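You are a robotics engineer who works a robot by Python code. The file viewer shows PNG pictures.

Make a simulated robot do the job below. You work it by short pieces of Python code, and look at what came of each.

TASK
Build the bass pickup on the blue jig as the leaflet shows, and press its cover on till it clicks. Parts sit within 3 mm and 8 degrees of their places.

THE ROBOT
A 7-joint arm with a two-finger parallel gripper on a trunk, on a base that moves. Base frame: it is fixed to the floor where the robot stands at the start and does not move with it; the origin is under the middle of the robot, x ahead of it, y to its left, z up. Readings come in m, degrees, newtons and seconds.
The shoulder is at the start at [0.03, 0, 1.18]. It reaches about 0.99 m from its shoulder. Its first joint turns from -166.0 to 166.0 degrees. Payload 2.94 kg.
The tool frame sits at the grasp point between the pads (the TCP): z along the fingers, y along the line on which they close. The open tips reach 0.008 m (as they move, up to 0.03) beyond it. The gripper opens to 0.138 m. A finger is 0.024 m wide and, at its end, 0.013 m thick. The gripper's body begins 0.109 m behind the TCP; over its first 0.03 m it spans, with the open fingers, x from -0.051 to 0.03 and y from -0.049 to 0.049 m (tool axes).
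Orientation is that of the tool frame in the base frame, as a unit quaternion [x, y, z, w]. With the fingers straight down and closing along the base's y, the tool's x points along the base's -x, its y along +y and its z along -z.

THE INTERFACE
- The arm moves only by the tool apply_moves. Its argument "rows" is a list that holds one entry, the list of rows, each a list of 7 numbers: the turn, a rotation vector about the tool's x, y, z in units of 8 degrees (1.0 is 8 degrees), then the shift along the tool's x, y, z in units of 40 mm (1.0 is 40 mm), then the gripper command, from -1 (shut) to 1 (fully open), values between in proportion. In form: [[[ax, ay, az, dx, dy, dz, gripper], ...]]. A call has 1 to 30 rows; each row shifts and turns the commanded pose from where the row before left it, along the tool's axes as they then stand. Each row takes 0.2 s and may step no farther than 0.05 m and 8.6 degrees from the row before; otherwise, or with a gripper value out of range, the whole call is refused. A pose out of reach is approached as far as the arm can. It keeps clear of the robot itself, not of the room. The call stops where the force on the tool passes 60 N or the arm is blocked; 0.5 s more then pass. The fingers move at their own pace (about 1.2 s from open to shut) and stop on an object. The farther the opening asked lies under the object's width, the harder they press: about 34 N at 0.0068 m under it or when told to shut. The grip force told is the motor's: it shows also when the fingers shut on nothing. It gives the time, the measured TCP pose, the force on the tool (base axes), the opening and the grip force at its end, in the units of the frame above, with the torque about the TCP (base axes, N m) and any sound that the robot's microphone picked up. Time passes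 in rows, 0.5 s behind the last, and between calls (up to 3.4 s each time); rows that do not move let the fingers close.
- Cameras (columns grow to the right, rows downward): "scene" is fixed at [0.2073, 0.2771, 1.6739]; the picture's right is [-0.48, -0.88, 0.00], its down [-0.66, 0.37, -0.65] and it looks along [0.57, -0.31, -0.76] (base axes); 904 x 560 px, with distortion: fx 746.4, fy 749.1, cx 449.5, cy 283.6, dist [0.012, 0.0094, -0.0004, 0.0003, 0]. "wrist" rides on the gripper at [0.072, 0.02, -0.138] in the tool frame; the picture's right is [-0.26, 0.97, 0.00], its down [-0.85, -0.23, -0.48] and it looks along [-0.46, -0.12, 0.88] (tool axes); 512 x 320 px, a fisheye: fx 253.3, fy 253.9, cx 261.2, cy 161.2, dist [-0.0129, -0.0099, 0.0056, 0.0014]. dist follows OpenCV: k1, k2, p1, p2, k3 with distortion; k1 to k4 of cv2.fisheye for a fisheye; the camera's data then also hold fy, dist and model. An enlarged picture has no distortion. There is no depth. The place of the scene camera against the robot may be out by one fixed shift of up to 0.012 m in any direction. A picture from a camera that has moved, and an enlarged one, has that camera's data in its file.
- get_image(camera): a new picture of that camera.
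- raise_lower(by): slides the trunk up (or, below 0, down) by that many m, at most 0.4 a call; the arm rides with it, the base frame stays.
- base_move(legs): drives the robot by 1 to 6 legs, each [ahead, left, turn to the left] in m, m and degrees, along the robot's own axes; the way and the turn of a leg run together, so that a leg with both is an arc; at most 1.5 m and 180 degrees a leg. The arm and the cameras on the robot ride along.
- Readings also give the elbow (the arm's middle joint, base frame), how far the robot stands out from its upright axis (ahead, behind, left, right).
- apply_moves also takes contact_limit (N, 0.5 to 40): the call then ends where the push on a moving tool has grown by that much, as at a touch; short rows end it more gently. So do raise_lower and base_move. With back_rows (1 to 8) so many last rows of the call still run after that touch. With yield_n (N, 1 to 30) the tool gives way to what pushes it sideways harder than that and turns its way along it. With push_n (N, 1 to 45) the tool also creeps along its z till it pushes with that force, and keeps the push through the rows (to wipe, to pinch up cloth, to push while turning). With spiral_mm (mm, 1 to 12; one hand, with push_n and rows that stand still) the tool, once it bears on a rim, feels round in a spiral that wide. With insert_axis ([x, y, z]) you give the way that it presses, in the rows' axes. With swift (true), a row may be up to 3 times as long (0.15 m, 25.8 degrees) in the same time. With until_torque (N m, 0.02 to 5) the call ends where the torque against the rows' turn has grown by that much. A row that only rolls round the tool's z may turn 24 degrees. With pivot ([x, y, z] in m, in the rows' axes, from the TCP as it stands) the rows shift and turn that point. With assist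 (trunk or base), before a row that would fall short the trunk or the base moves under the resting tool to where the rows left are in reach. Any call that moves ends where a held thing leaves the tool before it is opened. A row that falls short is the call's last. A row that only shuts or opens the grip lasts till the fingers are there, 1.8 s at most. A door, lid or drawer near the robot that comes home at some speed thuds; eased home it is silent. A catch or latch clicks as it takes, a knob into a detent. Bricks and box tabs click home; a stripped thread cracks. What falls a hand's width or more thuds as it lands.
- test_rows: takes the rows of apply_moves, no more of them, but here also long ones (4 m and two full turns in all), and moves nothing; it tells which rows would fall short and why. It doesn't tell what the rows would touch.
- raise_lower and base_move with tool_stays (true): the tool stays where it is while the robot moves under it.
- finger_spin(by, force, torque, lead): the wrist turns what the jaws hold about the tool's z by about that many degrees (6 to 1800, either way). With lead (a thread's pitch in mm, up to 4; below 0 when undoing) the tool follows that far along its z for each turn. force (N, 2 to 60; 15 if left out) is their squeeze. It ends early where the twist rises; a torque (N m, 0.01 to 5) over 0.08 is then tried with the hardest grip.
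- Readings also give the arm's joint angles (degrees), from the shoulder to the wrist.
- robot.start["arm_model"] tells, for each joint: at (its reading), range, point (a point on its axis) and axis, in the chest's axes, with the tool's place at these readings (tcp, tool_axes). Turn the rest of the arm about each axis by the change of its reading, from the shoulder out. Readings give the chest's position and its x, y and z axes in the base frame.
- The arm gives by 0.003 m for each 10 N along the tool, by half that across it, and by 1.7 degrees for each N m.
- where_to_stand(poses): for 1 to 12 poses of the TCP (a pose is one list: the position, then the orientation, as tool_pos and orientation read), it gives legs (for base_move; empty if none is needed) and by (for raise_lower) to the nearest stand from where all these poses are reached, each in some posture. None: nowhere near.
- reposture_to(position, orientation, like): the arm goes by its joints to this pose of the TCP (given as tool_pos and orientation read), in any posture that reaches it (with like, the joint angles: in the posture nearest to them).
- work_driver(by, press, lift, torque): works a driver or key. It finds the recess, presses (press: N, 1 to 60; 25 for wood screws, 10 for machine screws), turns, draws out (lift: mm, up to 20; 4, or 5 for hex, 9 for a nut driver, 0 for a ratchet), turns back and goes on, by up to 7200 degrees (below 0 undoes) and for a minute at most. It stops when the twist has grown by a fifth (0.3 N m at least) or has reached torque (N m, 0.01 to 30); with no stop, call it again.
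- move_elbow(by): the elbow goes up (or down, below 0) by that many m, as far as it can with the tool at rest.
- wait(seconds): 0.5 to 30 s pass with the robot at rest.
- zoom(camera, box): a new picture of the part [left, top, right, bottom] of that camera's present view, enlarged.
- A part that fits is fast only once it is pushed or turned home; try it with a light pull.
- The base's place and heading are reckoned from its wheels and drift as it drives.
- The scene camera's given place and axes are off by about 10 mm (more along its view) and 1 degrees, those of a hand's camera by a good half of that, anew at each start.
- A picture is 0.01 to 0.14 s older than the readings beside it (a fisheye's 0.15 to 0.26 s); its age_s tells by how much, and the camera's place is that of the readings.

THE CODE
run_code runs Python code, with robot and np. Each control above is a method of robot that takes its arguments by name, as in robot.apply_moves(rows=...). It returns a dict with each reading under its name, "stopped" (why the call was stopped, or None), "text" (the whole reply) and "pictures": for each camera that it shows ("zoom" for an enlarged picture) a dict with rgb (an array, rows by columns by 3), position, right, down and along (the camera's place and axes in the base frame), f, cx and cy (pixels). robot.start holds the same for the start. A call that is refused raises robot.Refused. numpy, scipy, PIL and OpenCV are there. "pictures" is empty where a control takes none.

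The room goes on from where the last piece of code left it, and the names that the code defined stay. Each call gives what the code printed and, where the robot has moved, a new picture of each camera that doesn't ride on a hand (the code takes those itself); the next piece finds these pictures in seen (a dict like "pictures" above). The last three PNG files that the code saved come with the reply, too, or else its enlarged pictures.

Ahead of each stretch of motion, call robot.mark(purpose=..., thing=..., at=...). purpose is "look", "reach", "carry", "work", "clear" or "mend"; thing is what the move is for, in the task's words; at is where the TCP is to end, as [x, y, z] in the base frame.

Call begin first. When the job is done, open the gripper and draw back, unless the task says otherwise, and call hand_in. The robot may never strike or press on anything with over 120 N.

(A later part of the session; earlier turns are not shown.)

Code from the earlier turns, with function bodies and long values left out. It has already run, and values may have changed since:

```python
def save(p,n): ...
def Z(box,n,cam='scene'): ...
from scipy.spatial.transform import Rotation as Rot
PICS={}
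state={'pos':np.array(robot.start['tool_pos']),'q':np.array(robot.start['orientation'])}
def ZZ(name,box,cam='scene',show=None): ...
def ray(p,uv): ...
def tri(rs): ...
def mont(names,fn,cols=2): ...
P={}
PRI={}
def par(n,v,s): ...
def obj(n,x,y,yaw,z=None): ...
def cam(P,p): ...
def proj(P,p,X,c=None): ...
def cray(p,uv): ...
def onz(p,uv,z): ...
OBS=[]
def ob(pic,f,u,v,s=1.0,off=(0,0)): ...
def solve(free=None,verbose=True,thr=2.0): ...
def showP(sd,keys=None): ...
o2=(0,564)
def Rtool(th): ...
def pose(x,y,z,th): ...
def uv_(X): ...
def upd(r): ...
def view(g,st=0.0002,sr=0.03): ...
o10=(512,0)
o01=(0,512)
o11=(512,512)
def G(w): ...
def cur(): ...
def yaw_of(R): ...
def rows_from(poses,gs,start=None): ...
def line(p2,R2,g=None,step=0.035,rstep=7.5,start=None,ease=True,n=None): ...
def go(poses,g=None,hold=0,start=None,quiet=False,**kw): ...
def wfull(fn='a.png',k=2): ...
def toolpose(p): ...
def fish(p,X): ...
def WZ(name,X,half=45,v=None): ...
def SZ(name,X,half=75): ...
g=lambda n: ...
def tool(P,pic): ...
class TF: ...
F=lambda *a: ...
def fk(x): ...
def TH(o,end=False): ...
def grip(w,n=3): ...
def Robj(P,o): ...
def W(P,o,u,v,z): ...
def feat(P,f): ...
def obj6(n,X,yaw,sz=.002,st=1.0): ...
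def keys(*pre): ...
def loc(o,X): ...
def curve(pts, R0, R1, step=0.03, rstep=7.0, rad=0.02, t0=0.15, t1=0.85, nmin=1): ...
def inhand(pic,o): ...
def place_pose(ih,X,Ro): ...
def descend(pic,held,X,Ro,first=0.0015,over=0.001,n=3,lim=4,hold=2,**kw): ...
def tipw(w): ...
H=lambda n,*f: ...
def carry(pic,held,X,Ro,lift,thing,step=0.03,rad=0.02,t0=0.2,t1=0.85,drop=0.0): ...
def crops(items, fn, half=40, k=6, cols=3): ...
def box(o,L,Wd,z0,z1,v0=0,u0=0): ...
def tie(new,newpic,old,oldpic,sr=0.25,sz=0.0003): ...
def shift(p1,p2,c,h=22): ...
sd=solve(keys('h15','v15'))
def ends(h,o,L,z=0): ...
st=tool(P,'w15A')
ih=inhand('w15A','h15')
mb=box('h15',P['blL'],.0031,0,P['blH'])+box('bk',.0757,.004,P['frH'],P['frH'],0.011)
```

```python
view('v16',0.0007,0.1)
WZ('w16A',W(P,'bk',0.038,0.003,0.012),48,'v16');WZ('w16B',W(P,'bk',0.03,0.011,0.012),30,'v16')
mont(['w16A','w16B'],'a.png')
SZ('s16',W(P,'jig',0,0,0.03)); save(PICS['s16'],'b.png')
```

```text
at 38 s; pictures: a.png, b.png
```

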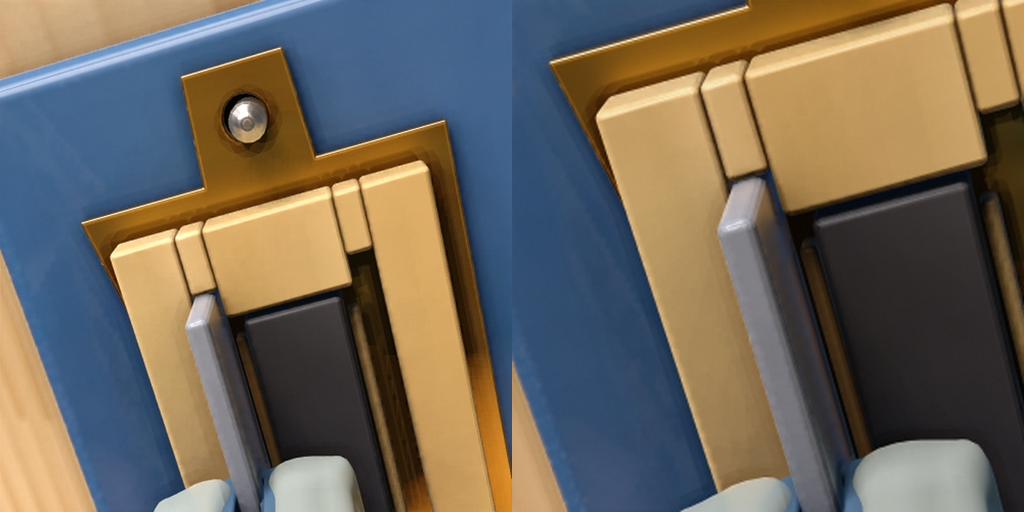

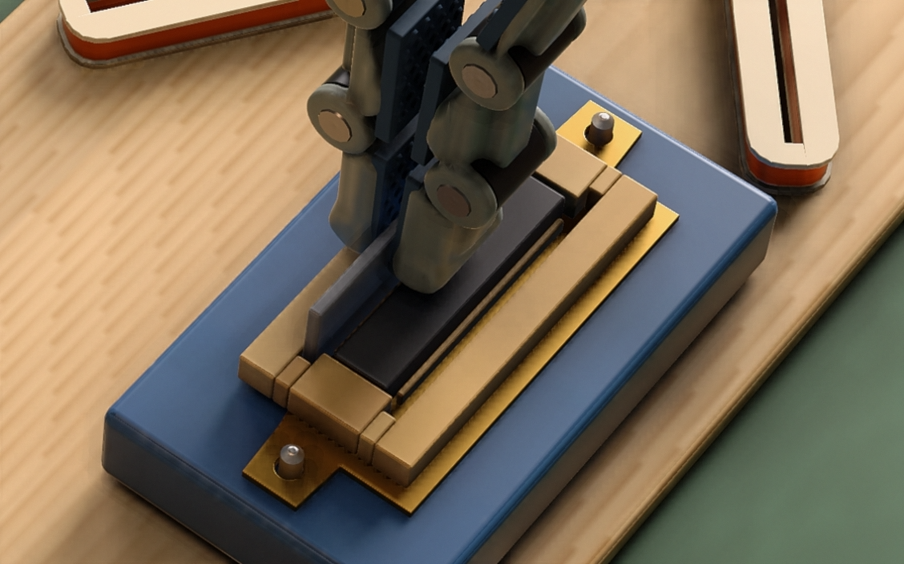

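```python
for f,u,v in [(('tab',1,1),181,76),(('tab',1,-1),282,47),(('pl',1,1),81,223),(('pl',1,-1),445,120),(('eb',1,1),228,318),(('eb',1,-1),353,284)]: ob('w16A',H('bk',*f),u,v,1.5)
ob('w16A',('pin',1),247,123,1.5)
sd=solve(keys('v16'),verbose=False)
st=tool(P,'w16A'); print(st[0],state['pos'])
robot.mark(purpose='clear',thing='first blade',at=[float(x) for x in st[0]+[0,0,0.02]])
r=grip(0.011,1)
tg=W(P,'bl2',0,0,P['blH']+0.008+tipw(0.011)); R=Rtool(np.degrees(P['jig_a'])+180)
up=st[0]+[0,0,0.028]
path=curve([st[0],up,np.r_[tg[:2],up[2]-0.008],tg],st[1],R,step=0.03,rad=0.014)
print(np.array([(p-st[0])*1000 for p,_ in path]).round(0).tolist())
robot.mark(purpose='reach',thing='second blade',at=[float(x) for x in tg-[0,0,0.016]])
r=go(path,start=st,hold=3)
```

```text
[ 0.6593 -0.0848  0.9342] [ 0.6607 -0.084   0.9334]
t 38.3 None pos [0.6607, -0.084, 0.9334] [0.828, -0.561, 0.003, -0.004] F [-0.2, -0.02, -0.45] M [-0.01, 0.01, 0.03] w 0.0108 0.1
[[0.0, -0.0, 14.0], [7.0, -10.0, 27.0], [22.0, -30.0, 26.0], [37.0, -51.0, 25.0], [54.0, -73.0, 23.0], [70.0, -95.0, 22.0], [84.0, -115.0, 21.0], [91.0, -124.0, 7.0], [91.0, -124.0, -8.0]]
t 40.8 stop: None pos [ 0.753  -0.2079  0.926 ] err mm [ 2.9005  0.8818 -0.3377] rot err [ 0.16 -0.38  0.02] F [0.2, 0.2, 0.2] M [-0.01, -0.01, 0.02] w 0.0108 0.1
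    ['mean force: [0.1, -0.33, -0.36]', "joints allow a turn about the tool's z of: [320.0, -110.0]"]
at 41 s; pictures: scene
```

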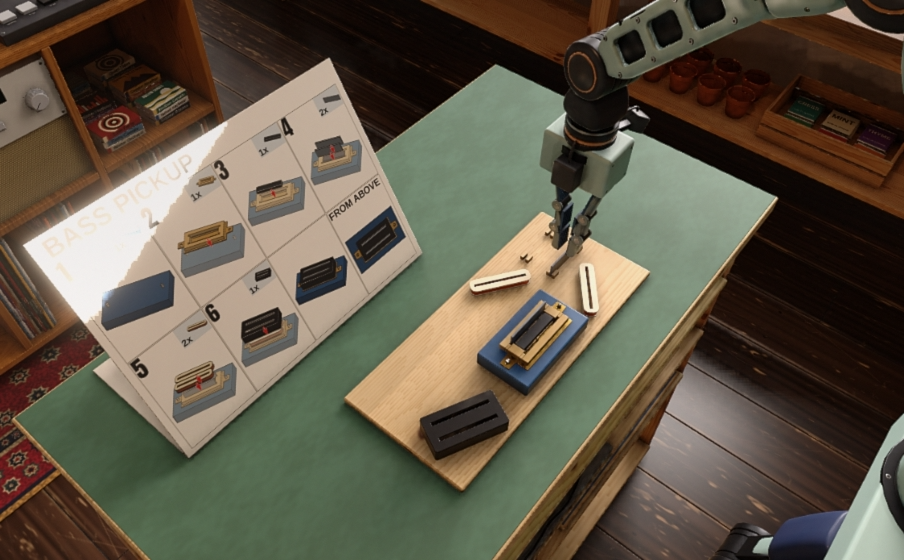

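```python
view('v17',0.0007,0.1)
tp,tR=cur()
WZ('w17A',W(P,'bl2',0.025,0,0.015),45,'v17');WZ('w17B',W(P,'c2',0.0,0.0,0.01),60,'v17')
mont(['w17A','w17B'],'a.png')
SZ('s17',W(P,'bl1',0,-0.01,0.02)); SZ('s17j',W(P,'jig',0,0,0.03)); mont(['s17','s17j'],'b.png',1)
```

```text
at 41 s; pictures: a.png, b.png
```

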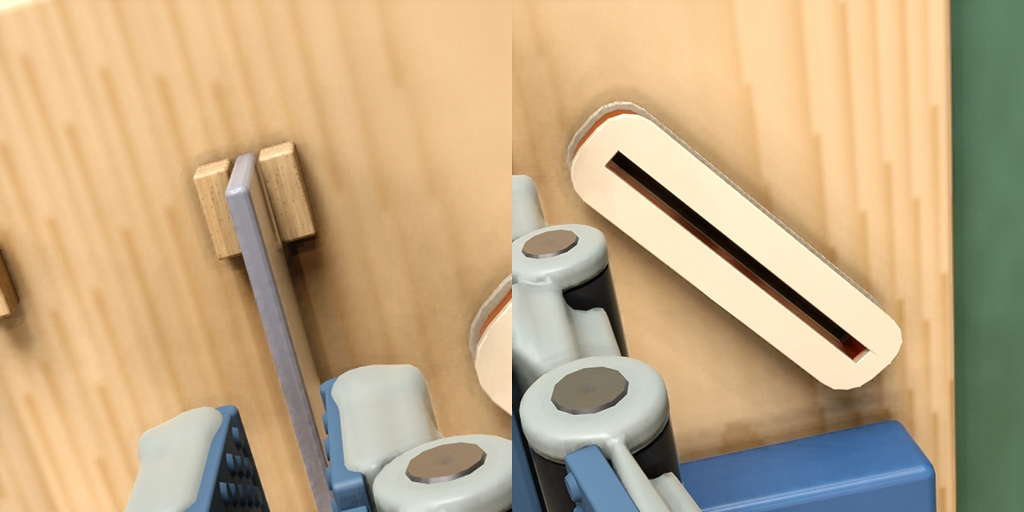

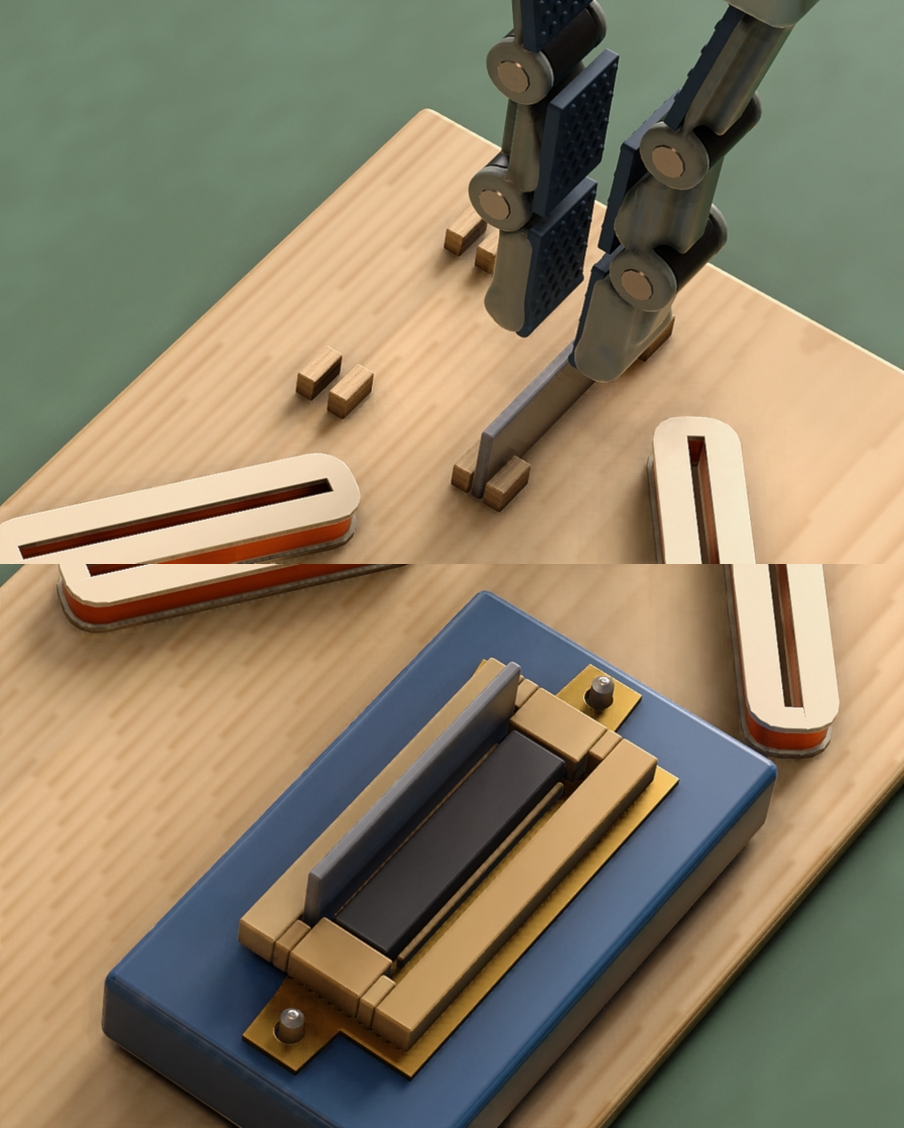

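```python
def rebase(new,old,pic_old,pic_new,h=12):
    obj6(new,W(P,old,0,0,0),P[old+'_a'],.0001,0.01); PRI[new+'_z']=PRI['bk_z']
    for o_ in [o for o in OBS if o[0]==pic_old and o[1][0]=='@' and o[1][1]==old]:
        try: s_,cc=shift(pic_old,pic_new,(int(o_[2][0]),int(o_[2][1])),h)
        except Exception as e: continue
        print(o_[1][2:],s_.round(2),round(cc,3),end='; ')
        if cc>0.97: ob(pic_new,('@',new)+o_[1][2:],*(np.array(o_[2])+s_))
    print()
rebase('bl','bk','s13j','s17j')
OBS[:]=[o for o in OBS if o[0]!='w16A']
ob('w17A',('bl2',1,0,1),238,191,1.5);ob('w17A',('bl2',1,0,0),246,154,2.5)
for f,u,v in [((1,1),605,165),((1,-1),618,150),((-1,1),857,362),((-1,-1),869,349)]: ob('w17B',('c2',)+f,u,v,1.2,o10)
ob('s17',F('w17A',-1,-1,.0108,'tip11'),523,337,2);ob('s17',F('w17A',-1,1,.0108,'tip11'),569,361,2.5)
sd=solve(); showP(sd,keys('bl','v17','bl2','c2')+['zb','tip11','blH','blL','coH'])
for sx,sy in[(1,1),(1,-1),(-1,1),(-1,-1)]: print(loc('bl2',TF('w17A',sx,sy,.0108,'tip11')(P))*1000)
st=tool(P,'w17A'); print(st[0],state['pos'])
print([loc('bl',onz('s17j',uv,P['zb']+P['bl_z']+P['plT']+P['blH']))*1000 for uv in [(315,875-564),(516,663-564)]])
# coil outline
print([ (loc('c2',onz('w17B',(u-512,v),P['zb']+P['coH']))*1000).round(1) for u,v in [(700,290),(760,202),(577,153),(600,124),(588,138),(902,340),(862,386),(885,370),(632,112),(572,185)]])
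```

```text
('tab', -1, 1) [-0.66 -0.34] 0.997; ('tab', -1, -1) [-0.61 -0.38] 0.995; ('pl', 1, -1) [-0.59 -0.51] 0.997; ('pl', -1, -1) [-0.71 -0.5 ] 0.995; ('fr', 1, 1) [-0.6  -0.48] 0.997; ('fr', -1, 1) [-0.76 -0.14] 0.993; ('tab', 1, 1) [-0.82 -0.54] 0.962; ('tab', 1, -1) [-0.69 -0.41] 0.991; ('fr', 1, -1) [-0.56 -0.49] 0.997; 
rms 1.0404673047521353
   w0B ('tab', -1, -1) [0.5 2. ]
   w0B ('tab', 1, -1) [0.6 3.3]
   w0B ('pl', -1, -1) [-0.9  1.8]
   w0B ('fr', 1, 1) [ 2.  -1.1]
   w1D ('bl1', -1, 0, 1) [-0.9  3.4]
   w4A ('fr', 1, -1) [0.8 3.2]
c2_x=688.53(0.50)  c2_y=-205.92(0.50)  c2_a=-30.51(0.13)  bl2_x=750.07(0.53)  bl2_y=-208.99(0.52)  bl2_a=-68.31(0.24)  v17_tx=0.42(0.42)  v17_rx=0.04(0.10)  v17_ty=0.83(0.43)  v17_ry=-0.01(0.09)  v17_tz=-0.37(0.41)  v17_rz=-0.02(0.08)  bl_x=648.84(0.43)  bl_y=-88.23(0.46)  bl_z=23.82(0.10)  bl_a=-68.28(0.13)  bl_p=0.00(0.17)  bl_q=-0.00(0.17)  zb=868.97(1.12)  tip11=27.59(0.97)  blH=21.79(0.30)  blL=73.40(0.24)  coH=10.46(0.29)
[12.2169 -4.2264 30.0204]
[12.1985  7.0927 30.08  ]
[-11.8597  -4.2657  30.0593]
[-11.8781   7.0535  30.1188]
[ 0.7513 -0.2087  0.9266] [ 0.753  -0.2079  0.926 ]
[array([-35.1025,  11.4635,  22.9067]), array([37.8439, 11.5808, 22.9068])]
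[array([ 2.8, 10.5, 10.5]), array([  7.2, -11.5,  10.5]), array([43.7,  3.5, 10.5]), array([44. , -3.8, 10.5]), array([44. , -0.2, 10.5]), array([-41.4,  -7.9,  10.5]), array([-43.7,   5.5,  10.5]), array([-44.5,  -0.5,  10.5]), array([40.6, -9.4, 10.5]), array([40.2,  9.2, 10.5])]
at 41 s; pictures: none, as the robot has not moved
```

```python
st=tool(P,'w17A'); R=Rtool(np.degrees(P['jig_a'])+180)
tg=W(P,'bl2',0,0,0.0148+tipw(0.003))
r=go(line(tg,R,start=st,n=3),start=st,hold=1)
r=grip(0.0,3)
```

```text
t 41.7 stop: None pos [ 0.7512 -0.2092  0.9094] err mm [ 1.1265 -0.2061 -0.9274] rot err [-0.32 -0.06  0.14] F [0.2, 0.9, -0.4] M [-0.01, 0.02, -0.01] w 0.0108 0.1
    ["joints allow a turn about the tool's z of: [320.0, -110.0]"]
t 42.9 None pos [0.7512, -0.2092, 0.9095] [0.828, -0.56, 0.002, 0.002] F [0.13, 0.35, -0.04] M [0.01, -0.02, -0.01] w 0.0029 31.0
at 43 s; pictures: scene
```

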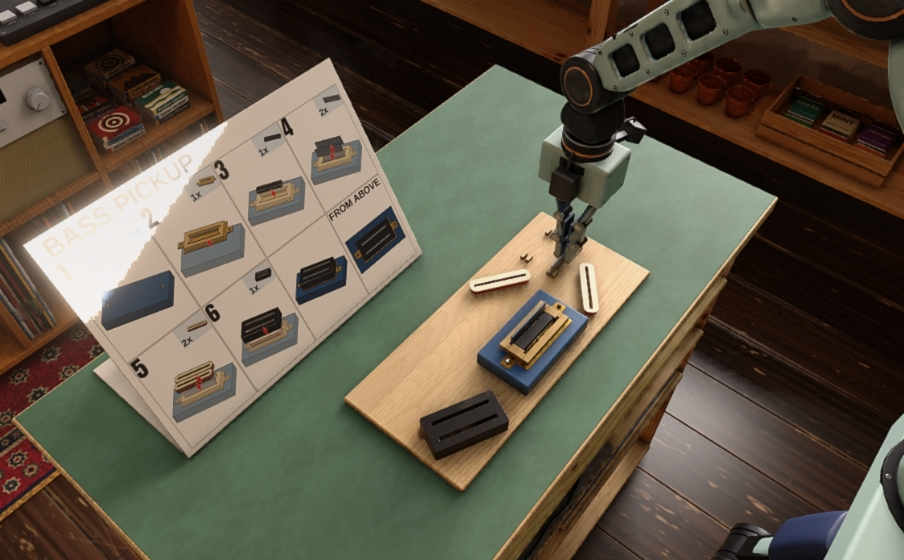

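```python
view('v18',0.0007,0.1)
WZ('w18A',W(P,'bl2',0.025,0,0.015),45,'v18');WZ('w18B',W(P,'c2',0.0,0.0,0.01),65,'v18')
mont(['w18A','w18B'],'a.png')
SZ('s18',W(P,'bl1',0,-0.01,0.02)); save(PICS['s18'],'b.png')
```

```text
at 43 s; pictures: a.png, b.png
```

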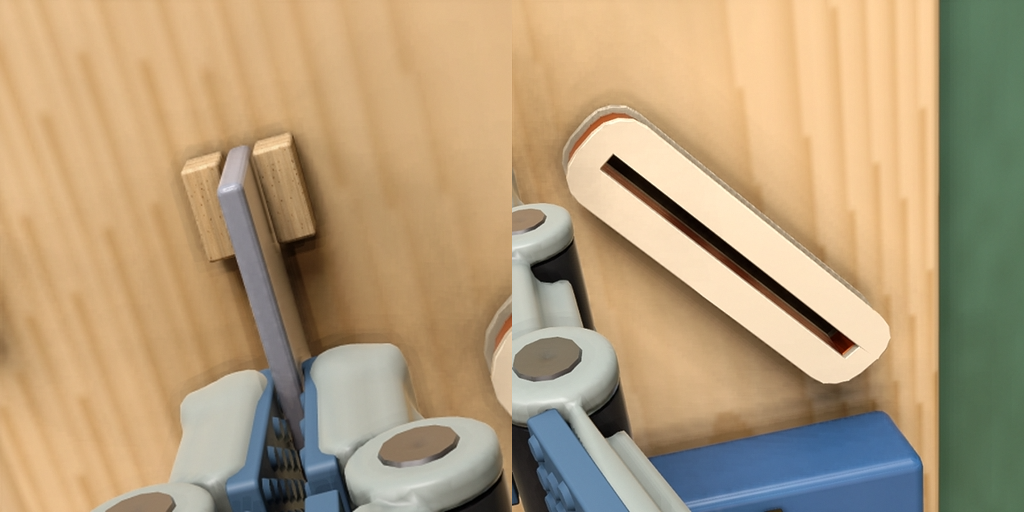

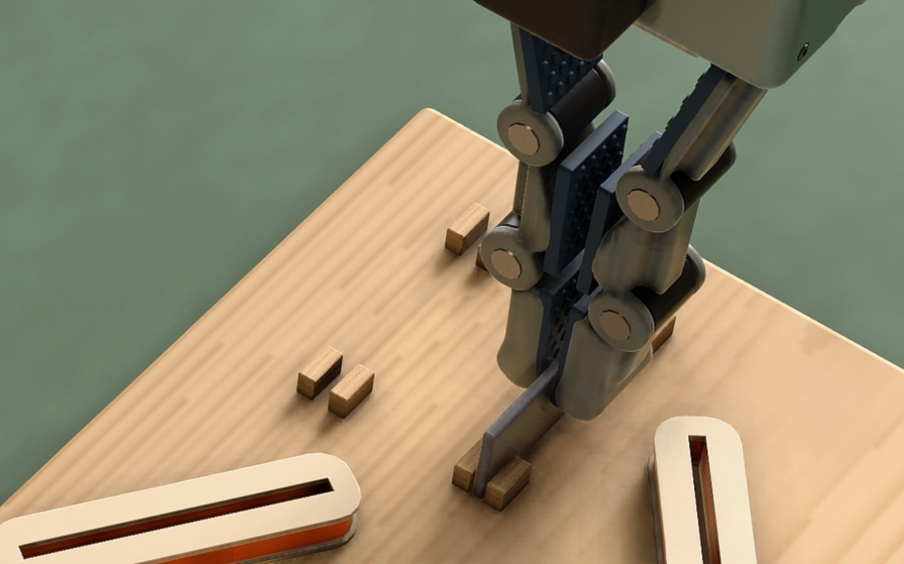

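```python
obj6('h18',W(P,'bl2',0,0,0),P['bl2_a'],1e-5,0.01); PRI['h18_q']=(0,np.radians(1))
ob('w18A',H('h18','bl1',1,0,1),230,190,1.5);ob('w18A',H('h18','bl1',1,0,0),238,146,2.5)
for f,u,v in [((1,1),600,169),((1,-1),612,154),((-1,1),846,358),((-1,-1),858,346)]: ob('w18B',('c2',)+f,u,v,1.2,o10)
ob('s18',H('h18','bl1',-1,0,1),488,435,1.5);ob('s18',H('h18','bl1',-1,0,0),477,496,2)
sd=solve(keys('h18','v18'),verbose=False); showP(sd,keys('h18','v18'))
st=tool(P,'w18A'); print(st[0],state['pos']);ih=inhand('w18A','h18'); print(ih[0]*1000,ih[1].as_rotvec(degrees=True))
r=carry('w18A','h18',W(P,'bl',0,-0.011,P['frH']+0.003),Robj(P,'bl'),0.060,'second blade',drop=0.011,rad=0.016)
```

```text
v18_tx=-0.14(0.32)  v18_rx=0.01(0.09)  v18_ty=-0.07(0.32)  v18_ry=0.02(0.09)  v18_tz=-0.04(0.48)  v18_rz=0.00(0.09)  h18_x=750.15(0.28)  h18_y=-209.14(0.21)  h18_z=0.00(0.01)  h18_a=-68.40(0.31)  h18_p=-0.00(0.17)  h18_q=7.31(11.80)
[ 0.7502 -0.209   0.9096] [ 0.7512 -0.2092  0.9095]
[-0.0982 -0.0398 40.5889] [-179.4386   -0.2109   -0.4253]
[[0.0, 0.0, 15.0], [0.0, 0.0, 36.0], [-5.0, 5.0, 58.0], [-24.0, 25.0, 60.0], [-44.0, 46.0, 60.0], [-64.0, 67.0, 60.0], [-83.0, 87.0, 60.0], [-100.0, 105.0, 60.0], [-111.0, 117.0, 51.0], [-111.0, 117.0, 36.0]]
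t 45.6 stop: None pos [ 0.639  -0.0934  0.9443] err mm [ 0.085  -1.3153 -0.8091] rot err [ 0.15  0.34 -0.16] F [0.0, -0.3, 0.1] M [-0.03, -0.01, 0.01] w 0.0029 30.8
    ['mean force: [0.08, -0.25, -0.56]', "joints allow a turn about the tool's z of: [310.0, -130.0]"]
at 46 s; pictures: scene
```

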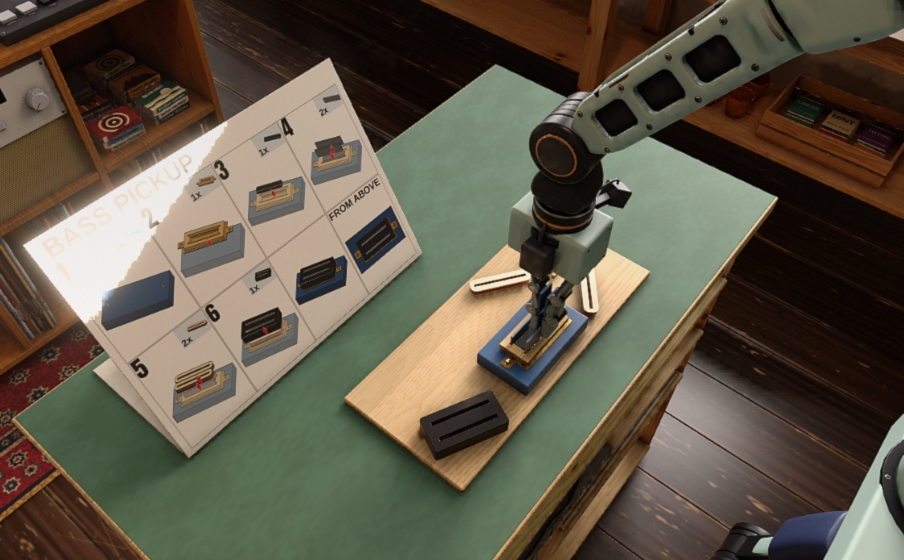

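```python
view('v19',0.0007,0.1)
WZ('w19A',W(P,'bl',0.038,-0.003,0.012),48,'v19');WZ('w19B',W(P,'bl',0.03,-0.011,0.02),30,'v19')
mont(['w19A','w19B'],'a.png')
SZ('s19',W(P,'jig',0,0,0.03)); save(PICS['s19'],'b.png')
```

```text
at 46 s; pictures: a.png, b.png
```

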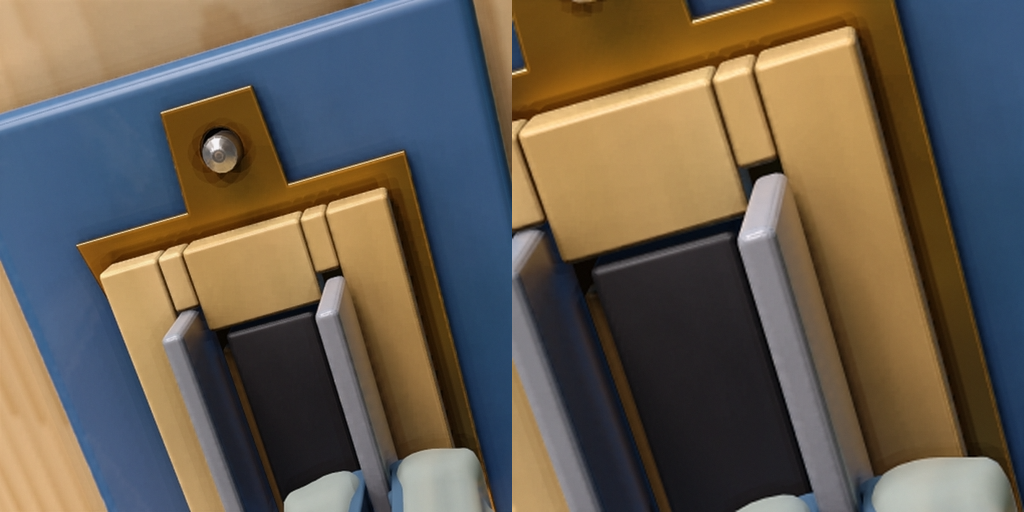

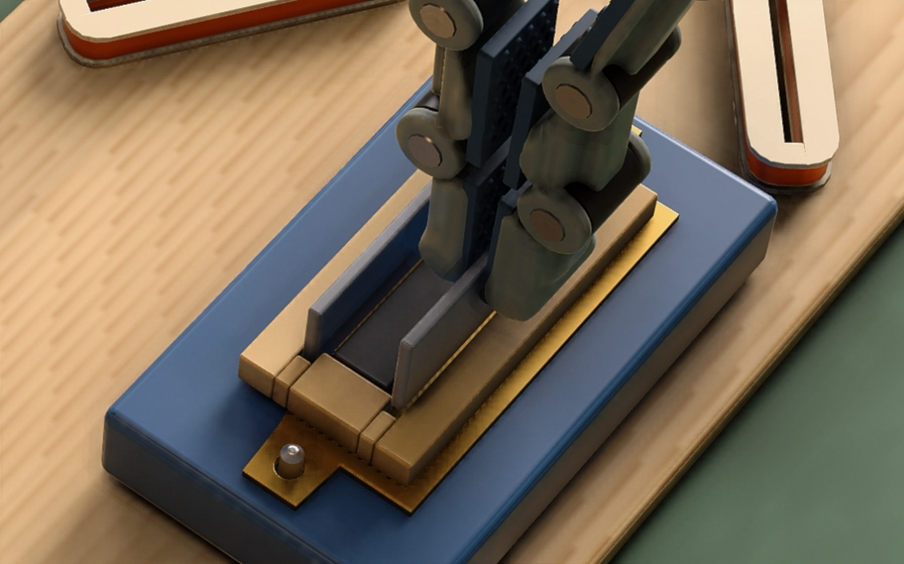

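```python
obj6('h19',W(P,'bl',0,-0.011,0.012),P['bl_a'])
for f,u,v in [(('tab',1,1),161,113),(('tab',1,-1),251,86),(('pl',1,1),77,244),(('pl',1,-1),404,152),(('eb',1,1),210,332),(('eb',1,-1),321,300)]: ob('w19A',H('bl',*f),u,v,1.5)
ob('w19A',('pin',1),218,156,1.5)
ob('w19B',H('h19','bl1',1,0,1),757,236,2,o10);ob('w19B',H('h19','bl1',1,0,0),770,176,4,o10)
ob('s19',H('h19','bl1',-1,0,1),405,343,1.5);ob('s19',H('h19','bl1',-1,0,0),397,408,1.5)
obj6('B1',W(P,'bl',0,0.011,P['plT']),P['bl_a'],0.0004,0.01);PRI['B1_q']=(0,np.radians(2))
ob('w19A',H('B1','bl1',1,0,1),173,341,1.5);ob('s17j',H('B1','bl1',-1,0,1),315,875,1.5,o2);ob('s17j',H('B1','bl1',1,0,1),516,663,1.5,o2);ob('s17j',('pt','B1',-0.0367,0,0.0085),310,921,2,o2)
sd=solve(keys('h19','v19','B1'),verbose=False);tie('h19','w19A','h18','w18A',0.4,0.0004);sd=solve(keys('h19','v19','B1')); showP(sd,keys('h19','v19','B1'))
ends('h19','bl',P['blL']);ends('B1','bl',P['blL'],P['blH'])
st=tool(P,'w19A'); print(st[0],state['pos']);ih=inhand('w19A','h19'); print(ih[0]*1000,ih[1].as_rotvec(degrees=True))
mb=box('h19',P['blL'],.0031,0,P['blH'])+box('bl',.0757,.004,P['frH'],P['frH'],-0.011)
crops([('w19B',(250,195),mb),('s19',(400,385),mb),('w19B',(250,195),[]),('s19',(400,385),[])],'a.png',half=64,k=5,cols=2)
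```

```text
predicted [ 0.6378 -0.0925  0.9041] [-68.3837   0.3882  -0.2817]
rms 1.0610891354019765
   w0B ('tab', -1, -1) [0.5 2. ]
   w0B ('tab', 1, -1) [0.6 3.3]
   w0B ('pl', -1, -1) [-0.9  1.8]
   w0B ('fr', 1, 1) [ 2.  -1.1]
   w1D ('bl1', -1, 0, 1) [-0.9  3.4]
   w4A ('fr', 1, -1) [0.8 3.2]
   s17j ('@', 'B1', 'bl1', -1, 0, 1) [-0.8  3.8]
   s17j ('pt', 'B1', -0.0367, 0, 0.0085) [ 0.4 -4.1]
v19_tx=0.43(0.31)  v19_rx=-0.03(0.09)  v19_ty=-0.89(0.32)  v19_ry=-0.02(0.09)  v19_tz=0.07(0.52)  v19_rz=0.02(0.09)  h19_x=637.88(0.20)  h19_y=-92.57(0.22)  h19_z=35.06(0.29)  h19_a=-68.55(0.25)  h19_p=5.05(6.31)  h19_q=-6.75(6.35)  B1_x=658.68(0.56)  B1_y=-84.64(0.27)  B1_z=25.61(0.37)  B1_a=-68.02(0.31)  B1_p=-0.00(0.17)  B1_q=-20.90(28.98)
[ 36.6667 -11.9573  11.0521]
[-36.7292 -11.6145  11.423 ]
[36.9966 11.0949 23.5703]
[-36.4003  10.7655  23.5703]
[ 0.6384 -0.0925  0.9446] [ 0.639  -0.0934  0.9443]
[-0.0489 -0.0774 40.6105] [-179.544    -0.4715   -0.2692]
at 46 s; pictures: a.png
```

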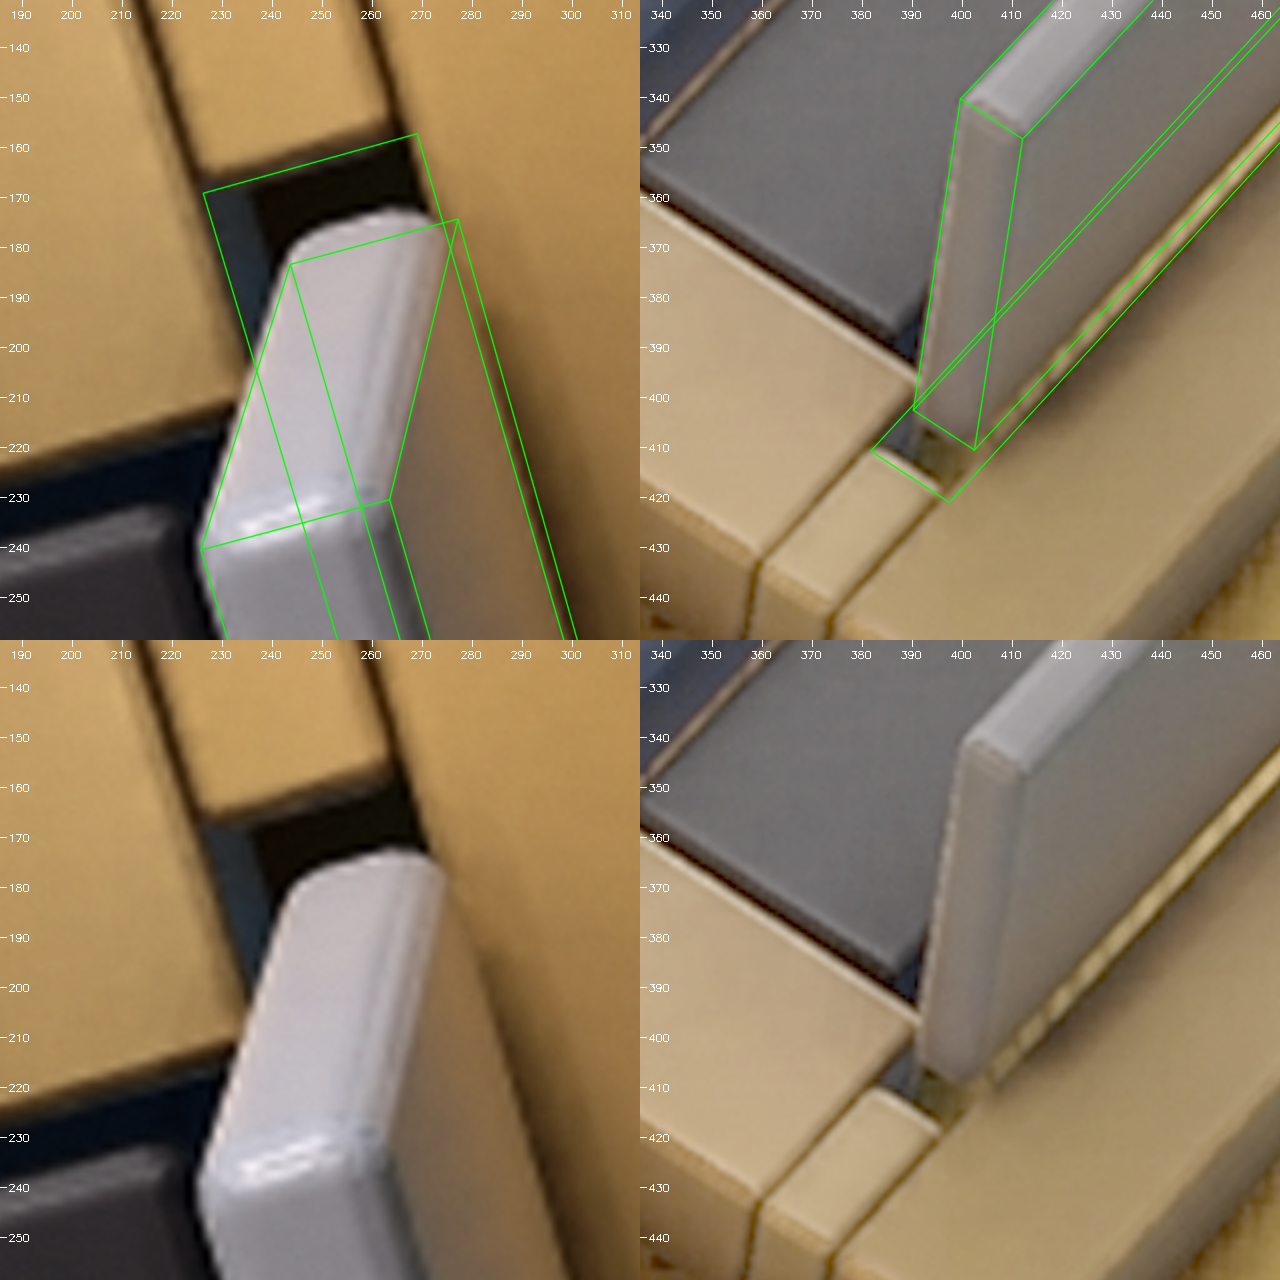

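```python
OBS[:]=[o for o in OBS if not(o[0]=='s17j' and o[1][0]=='pt')]
r=descend('w19A','h19',W(P,'bl',-0.0002,-0.0111,P['plT']),Robj(P,'bl')*Rot.from_euler('xz',[-0.2,-0.05],degrees=True),first=0.0003,over=0.001,lim=3,hold=3)
```

```text
move mm [  0.3758   0.5544 -11.1188] [-0.2007 -0.28    0.2171]
t 47.5 stop: stopped in row 7: the force on the tool changed by as much as was asked; the commanded pose now lies on the row's line, as far along as the tool got pos [ 0.6391 -0.0923  0.9348] err mm [ 0.3166 -0.355   1.2781] rot err [-0.01 -0.13 -0.21] F [-0.4, -0.1, -0.3] M [0.04, 0.03, 0.01] w 0.0029 31.3
    ['mean force: [-0.19, 0.05, 1.09]', "joints allow a turn about the tool's z of: [310.0, -130.0]", "stopped in row 7: the force on the tool changed by as much as was asked; the commanded pose now lies on the row's line, as far along as the tool got"]
at 48 s; pictures: scene
```

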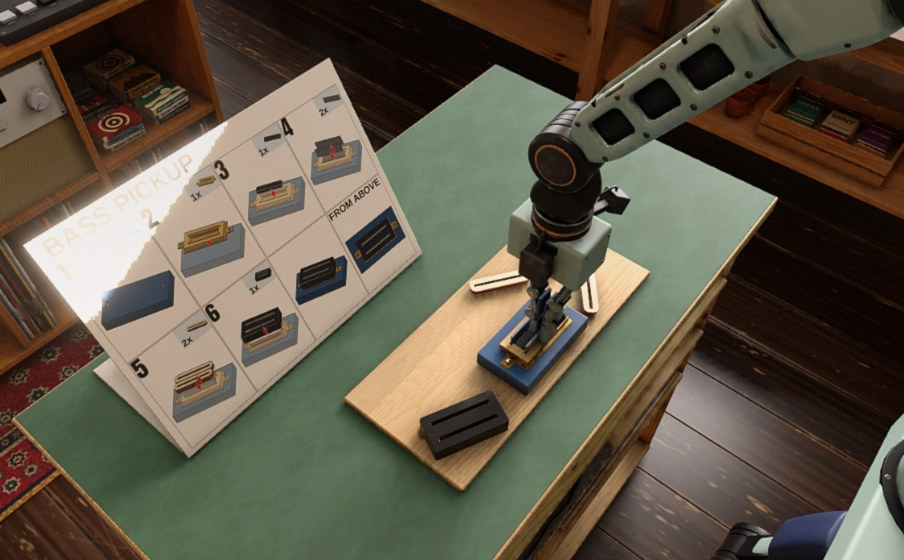

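```python
view('v20',0.0007,0.1)
WZ('w20A',W(P,'bl',0.038,-0.003,0.012),48,'v20');WZ('w20B',W(P,'bl',0.0,0.008,0.02),36,'v20')
mont(['w20A','w20B'],'a.png')
SZ('s20',W(P,'jig',0,0,0.03)); save(PICS['s20'],'b.png')
```

```text
at 48 s; pictures: a.png, b.png
```

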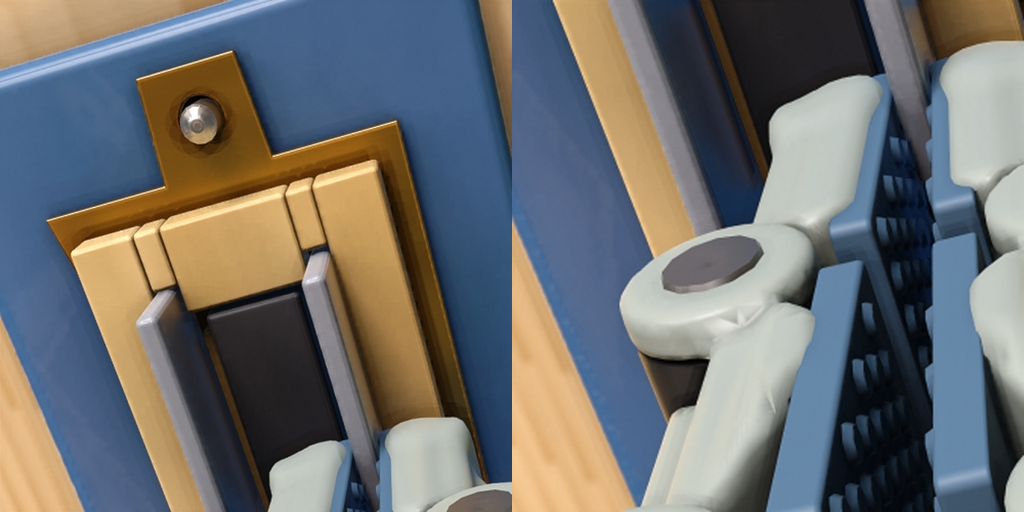

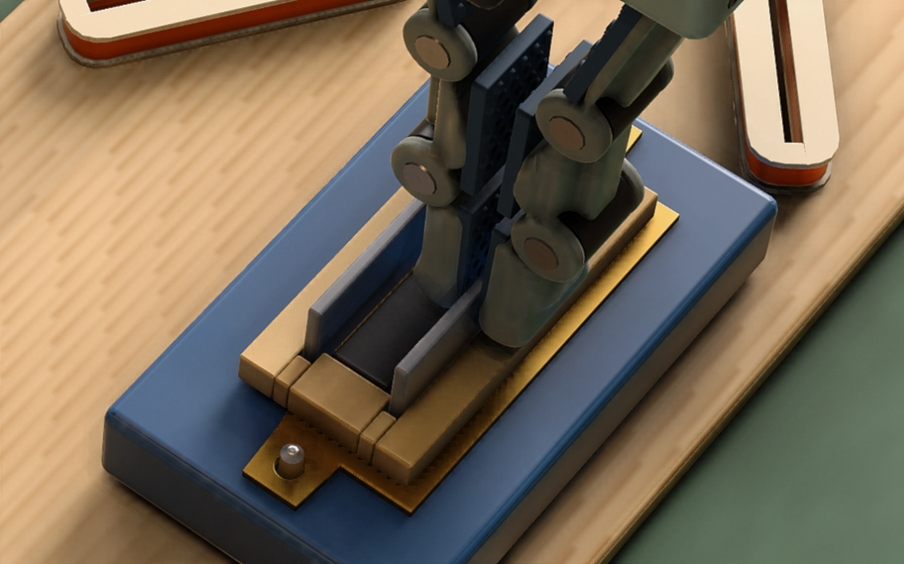

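```python
for f,u,v in [(('tab',1,1),136,79),(('tab',1,-1),233,50),(('pl',1,1),46,219),(('pl',1,-1),397,121),(('eb',1,1),188,313),(('eb',1,-1),305,279)]: ob('w20A',H('bl',*f),u,v,1.5)
ob('w20A',('pin',1),198,126,1.5)
obj6('B2',W(P,'bl',0,-0.011,P['plT']),P['bl_a'],0.0004,0.01);PRI['B2_q']=(0,np.radians(0.5))
ob('w20A',H('B1','bl1',1,0,1),148,323,1.5);ob('w20A',H('B2','bl1',1,0,1),314,283,1.5);ob('s20',H('B2','bl1',-1,0,1),399,369,1.5);ob('s20',H('B1','bl1',-1,0,1),315,311,1.5)
sd=solve(keys('v20','B1','B2'),verbose=False)
ends('B1','bl',P['blL'],P['blH']);ends('B2','bl',P['blL'],P['blH'])
st=tool(P,'w20A'); print(st[0],state['pos'])
robot.mark(purpose='clear',thing='second blade',at=[float(x) for x in st[0]+[0,0,0.02]])
r=grip(0.007,1)
tg=W(P,'c1',0,0,P['coH']+0.008+tipw(0.030)); R=Rtool(TH('c1'))
up=st[0]+[0,0,0.028]
path=curve([st[0],up,np.r_[tg[:2],up[2]-0.005],tg],st[1],R,step=0.028,rad=0.013,t0=0.2)
print(np.array([(p-st[0])*1000 for p,_ in path]).round(0).tolist())
robot.mark(purpose='reach',thing='first coil',at=[float(x) for x in tg-[0,0,0.012]])
r=go(path,[G(0.007)]*2+[G(0.030)]*(len(path)-2),start=st,hold=3)
```

```text
[37.0894 10.8889 24.063 ]
[-36.3082  10.9158  24.0632]
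[ 36.4619 -11.2895  23.5462]
[-36.934  -10.7898  23.5462]
[ 0.6386 -0.0921  0.9351] [ 0.6391 -0.0923  0.9348]
t 48.4 None pos [0.6391, -0.0923, 0.9348] [0.828, -0.561, -0.001, 0.005] F [-0.01, -0.11, -0.27] M [0.0, -0.03, -0.04] w 0.0073 0.1
[[0.0, 0.0, 11.0], [5.0, -0.0, 26.0], [23.0, -2.0, 27.0], [44.0, -5.0, 26.0], [66.0, -7.0, 25.0], [88.0, -9.0, 24.0], [109.0, -11.0, 23.0], [118.0, -13.0, 9.0], [118.0, -13.0, -7.0], [118.0, -13.0, -18.0]]
t 51.1 stop: None pos [ 0.7568 -0.1054  0.9164] err mm [-0.3296 -0.747  -0.6136] rot err [-0.34 -0.13  0.18] F [0.2, -0.1, 0.0] M [0.02, 0.01, 0.0] w 0.0304 0.1
    ['mean force: [-0.11, 0.27, 0.02]', "joints allow a turn about the tool's z of: [270.0, -150.0]"]
at 51 s; pictures: scene
```

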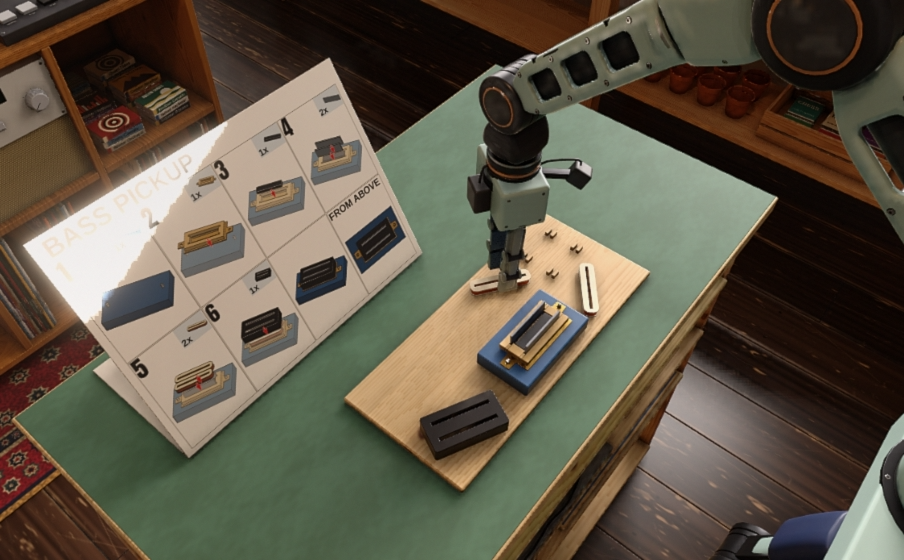

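```python
view('v21',0.0007,0.1)
WZ('w21A',W(P,'c1',0.025,0,0.01),45,'v21');WZ('w21B',W(P,'c1',-0.015,0.0,0.01),42,'v21');WZ('w21C',W(P,'bl',0.035,0.0,0.015),50,'v21');WZ('w21D',W(P,'bl',0.0,0.0,0.015),70,'v21')
mont(['w21A','w21B','w21C','w21D'],'a.png')
SZ('s21',W(P,'c1',0,0,0.02)); SZ('s21j',W(P,'jig',0,0,0.03)); mont(['s21','s21j'],'b.png',1)
```

```text
at 51 s; pictures: a.png, b.png
```

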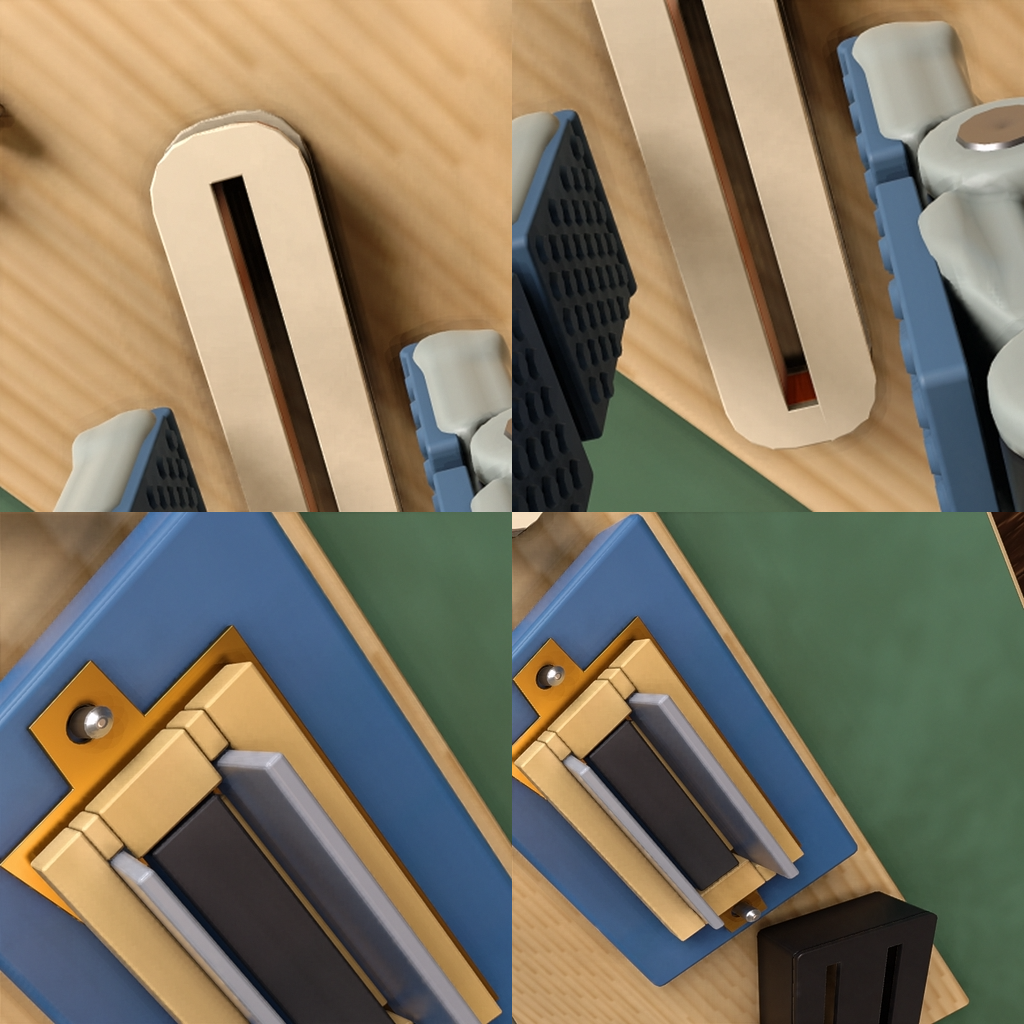

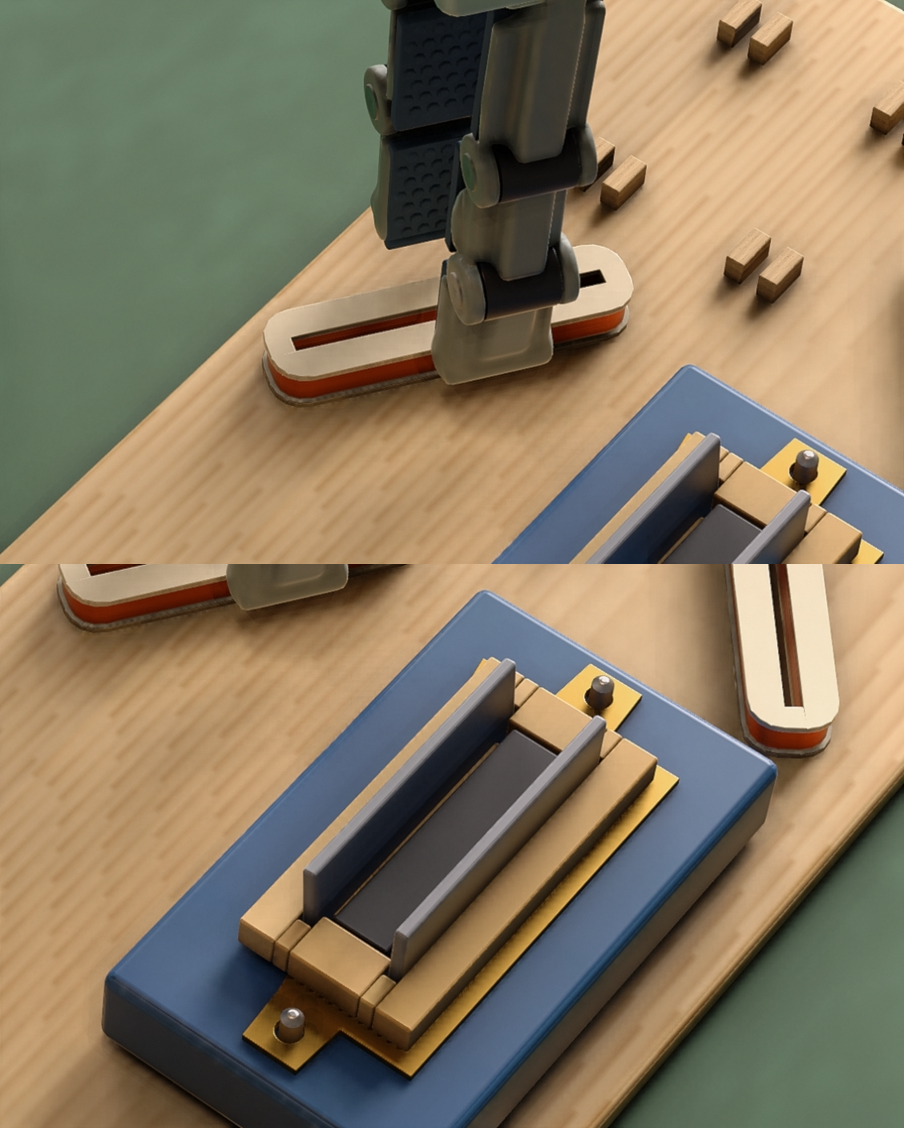

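```python
rebase('bm','bl','s17j','s21j')
par('tip30',tipw(0.030),0.002)
ob('w21A',('c1',1,1),210,183,1.2);ob('w21A',('c1',1,-1),243,175,1.2);ob('w21B',('c1',-1,1),789,411,1.5,o10);ob('w21B',('c1',-1,-1),819,404,1.5,o10)
ob('w21B',F('w21A',1,-1,.0304,'tip30'),574,109,2,o10);ob('w21B',F('w21A',-1,-1,.0304,'tip30'),637,288,2,o10);ob('w21B',F('w21A',1,1,.0304,'tip30'),836,45,2,o10);ob('s21',F('w21A',-1,-1,.0304,'tip30'),386,250,2)
for f,u,v in [(('tab',1,1),28,729),(('tab',1,-1),90,660),(('pl',1,-1),232,625),(('eb',1,1),139,859),(('eb',1,-1),222,778)]: ob('w21C',H('bm',*f),u,v,1.5,o01)
ob('w21C',('pin',1),101,722,1.5,o01);ob('w21D',('pin',-1),754,917,1.5,o11)
for n,vv in(('T1',0.012),('T2',-0.011)):
    obj6(n,W(P,'bm',0,vv,0.0237),P['bm_a'],0.001,0.01)
TP=lambda n,s:('fn',lambda Q,n=n,s=s:W(Q,n,s*Q['blL']/2,0,0))
ob('w21C',TP('T1',1),141,876,2,o01);ob('w21C',TP('T2',1),273,760,2,o01);ob('w21D',TP('T1',-1),718,927,1.5,o11);ob('w21D',TP('T2',-1),794,876,1.5,o11)
ob('s21j',TP('T1',-1),310,871,1.5,o2);ob('s21j',TP('T1',1),510,660,1.5,o2);ob('s21j',TP('T2',-1),400,934,1.5,o2);ob('s21j',TP('T2',1),601,717,1.5,o2)
sd=solve(); showP(sd,keys('bm','v21','c1','T1','T2')+['zb','tip30','blH','blL','coH','csL','csW'])
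ends('T1','bm',P['blL']);ends('T2','bm',P['blL'])
for sx,sy in[(1,1),(1,-1),(-1,1),(-1,-1)]: print(loc('c1',TF('w21A',sx,sy,.0304,'tip30')(P))*1000)
st=tool(P,'w21A'); print(st[0],state['pos'])
print([ (loc('c1',onz('w21A',(u,v),P['zb']+P['coH']))*1000).round(1) for u,v in [(153,200),(246,505),(303,160),(392,490),(225,126)]])
crops([('s21j',(310,320),box('T1',P['blL'],.0031,0,0)),('s21j',(400,380),box('T2',P['blL'],.0031,0,0)),('s21',(290,375),[]),('w21C',(140,365),box('T1',P['blL'],.0031,0,0)),('w21C',(265,255),box('T2',P['blL'],.0031,0,0)),('w21A',(270,150),[])],'a.png',half=43,k=6)
```

```text
('tab', -1, 1) [ 0.19 -0.5 ] 0.994; ('tab', -1, -1) [ 0.21 -0.52] 0.984; ('pl', 1, -1) [-0.06 -0.5 ] 0.998; ('pl', -1, -1) [ 0.15 -0.49] 0.994; ('fr', 1, 1) [-0.35 -0.72] 0.976; ('fr', -1, 1) [ 0.38 -1.  ] 0.98; ('tab', 1, -1) [-0.01 -0.46] 0.993; ('fr', 1, -1) [ 0.02 -0.58] 0.997; 
rms 1.0227435545066244
   w0B ('tab', -1, -1) [0.5 2. ]
   w0B ('tab', 1, -1) [0.6 3.2]
   w0B ('fr', 1, 1) [ 2.  -1.1]
   w1D ('bl2', -1, 0, 1) [-2.1  2.3]
   w1D ('bl1', -1, 0, 1) [-1.1  3.7]
   w2D ('bl1', -1, 0, 1) [-3.3 -0. ]
   w4A ('fr', 1, -1) [0.8 3.2]
   w20A ('@', 'bl', 'eb', 1, -1) [4.1 0.6]
c1_x=757.20(0.43)  c1_y=-104.70(0.43)  c1_a=-102.45(0.14)  v21_tx=-0.65(0.38)  v21_rx=0.03(0.09)  v21_ty=0.03(0.35)  v21_ry=0.02(0.09)  v21_tz=0.11(0.32)  v21_rz=0.04(0.07)  bm_x=648.97(0.40)  bm_y=-88.37(0.43)  bm_z=23.83(0.09)  bm_a=-68.23(0.12)  bm_p=0.00(0.17)  bm_q=-0.00(0.17)  T1_x=661.36(0.44)  T1_y=-84.57(0.46)  T1_z=47.06(0.36)  T1_a=-68.16(0.29)  T1_p=0.00(0.17)  T1_q=-0.00(0.17)  T2_x=638.84(0.43)  T2_y=-92.58(0.47)  T2_z=47.41(0.34)  T2_a=-68.32(0.26)  T2_p=-0.00(0.17)  T2_q=0.00(0.17)  zb=868.76(1.04)  tip30=29.49(0.89)  blH=22.18(0.25)  blL=73.20(0.18)  coH=10.75(0.24)  csL=75.37(0.14)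  csW=4.04(0.08)
[37.6689 12.9532 23.2344]
[-35.5351  12.8695  23.2343]
[ 36.7546 -11.0308  23.5779]
[-36.4494 -10.9097  23.5776]
[ 13.2049 -16.2558  18.7361]
[13.1331 14.6323 18.8028]
[-10.8689 -16.3115  18.6457]
[-10.9406  14.5765  18.7124]
[ 0.7561 -0.1055  0.917 ] [ 0.7568 -0.1054  0.9164]
[array([37.6,  9.8, 10.7]), array([-6.6, 10.5, 10.7]), array([37.5, -9.9, 10.7]), array([ -9.5, -10.1,  10.7]), array([43.9, -1.7, 10.7])]
at 51 s; pictures: a.png
```

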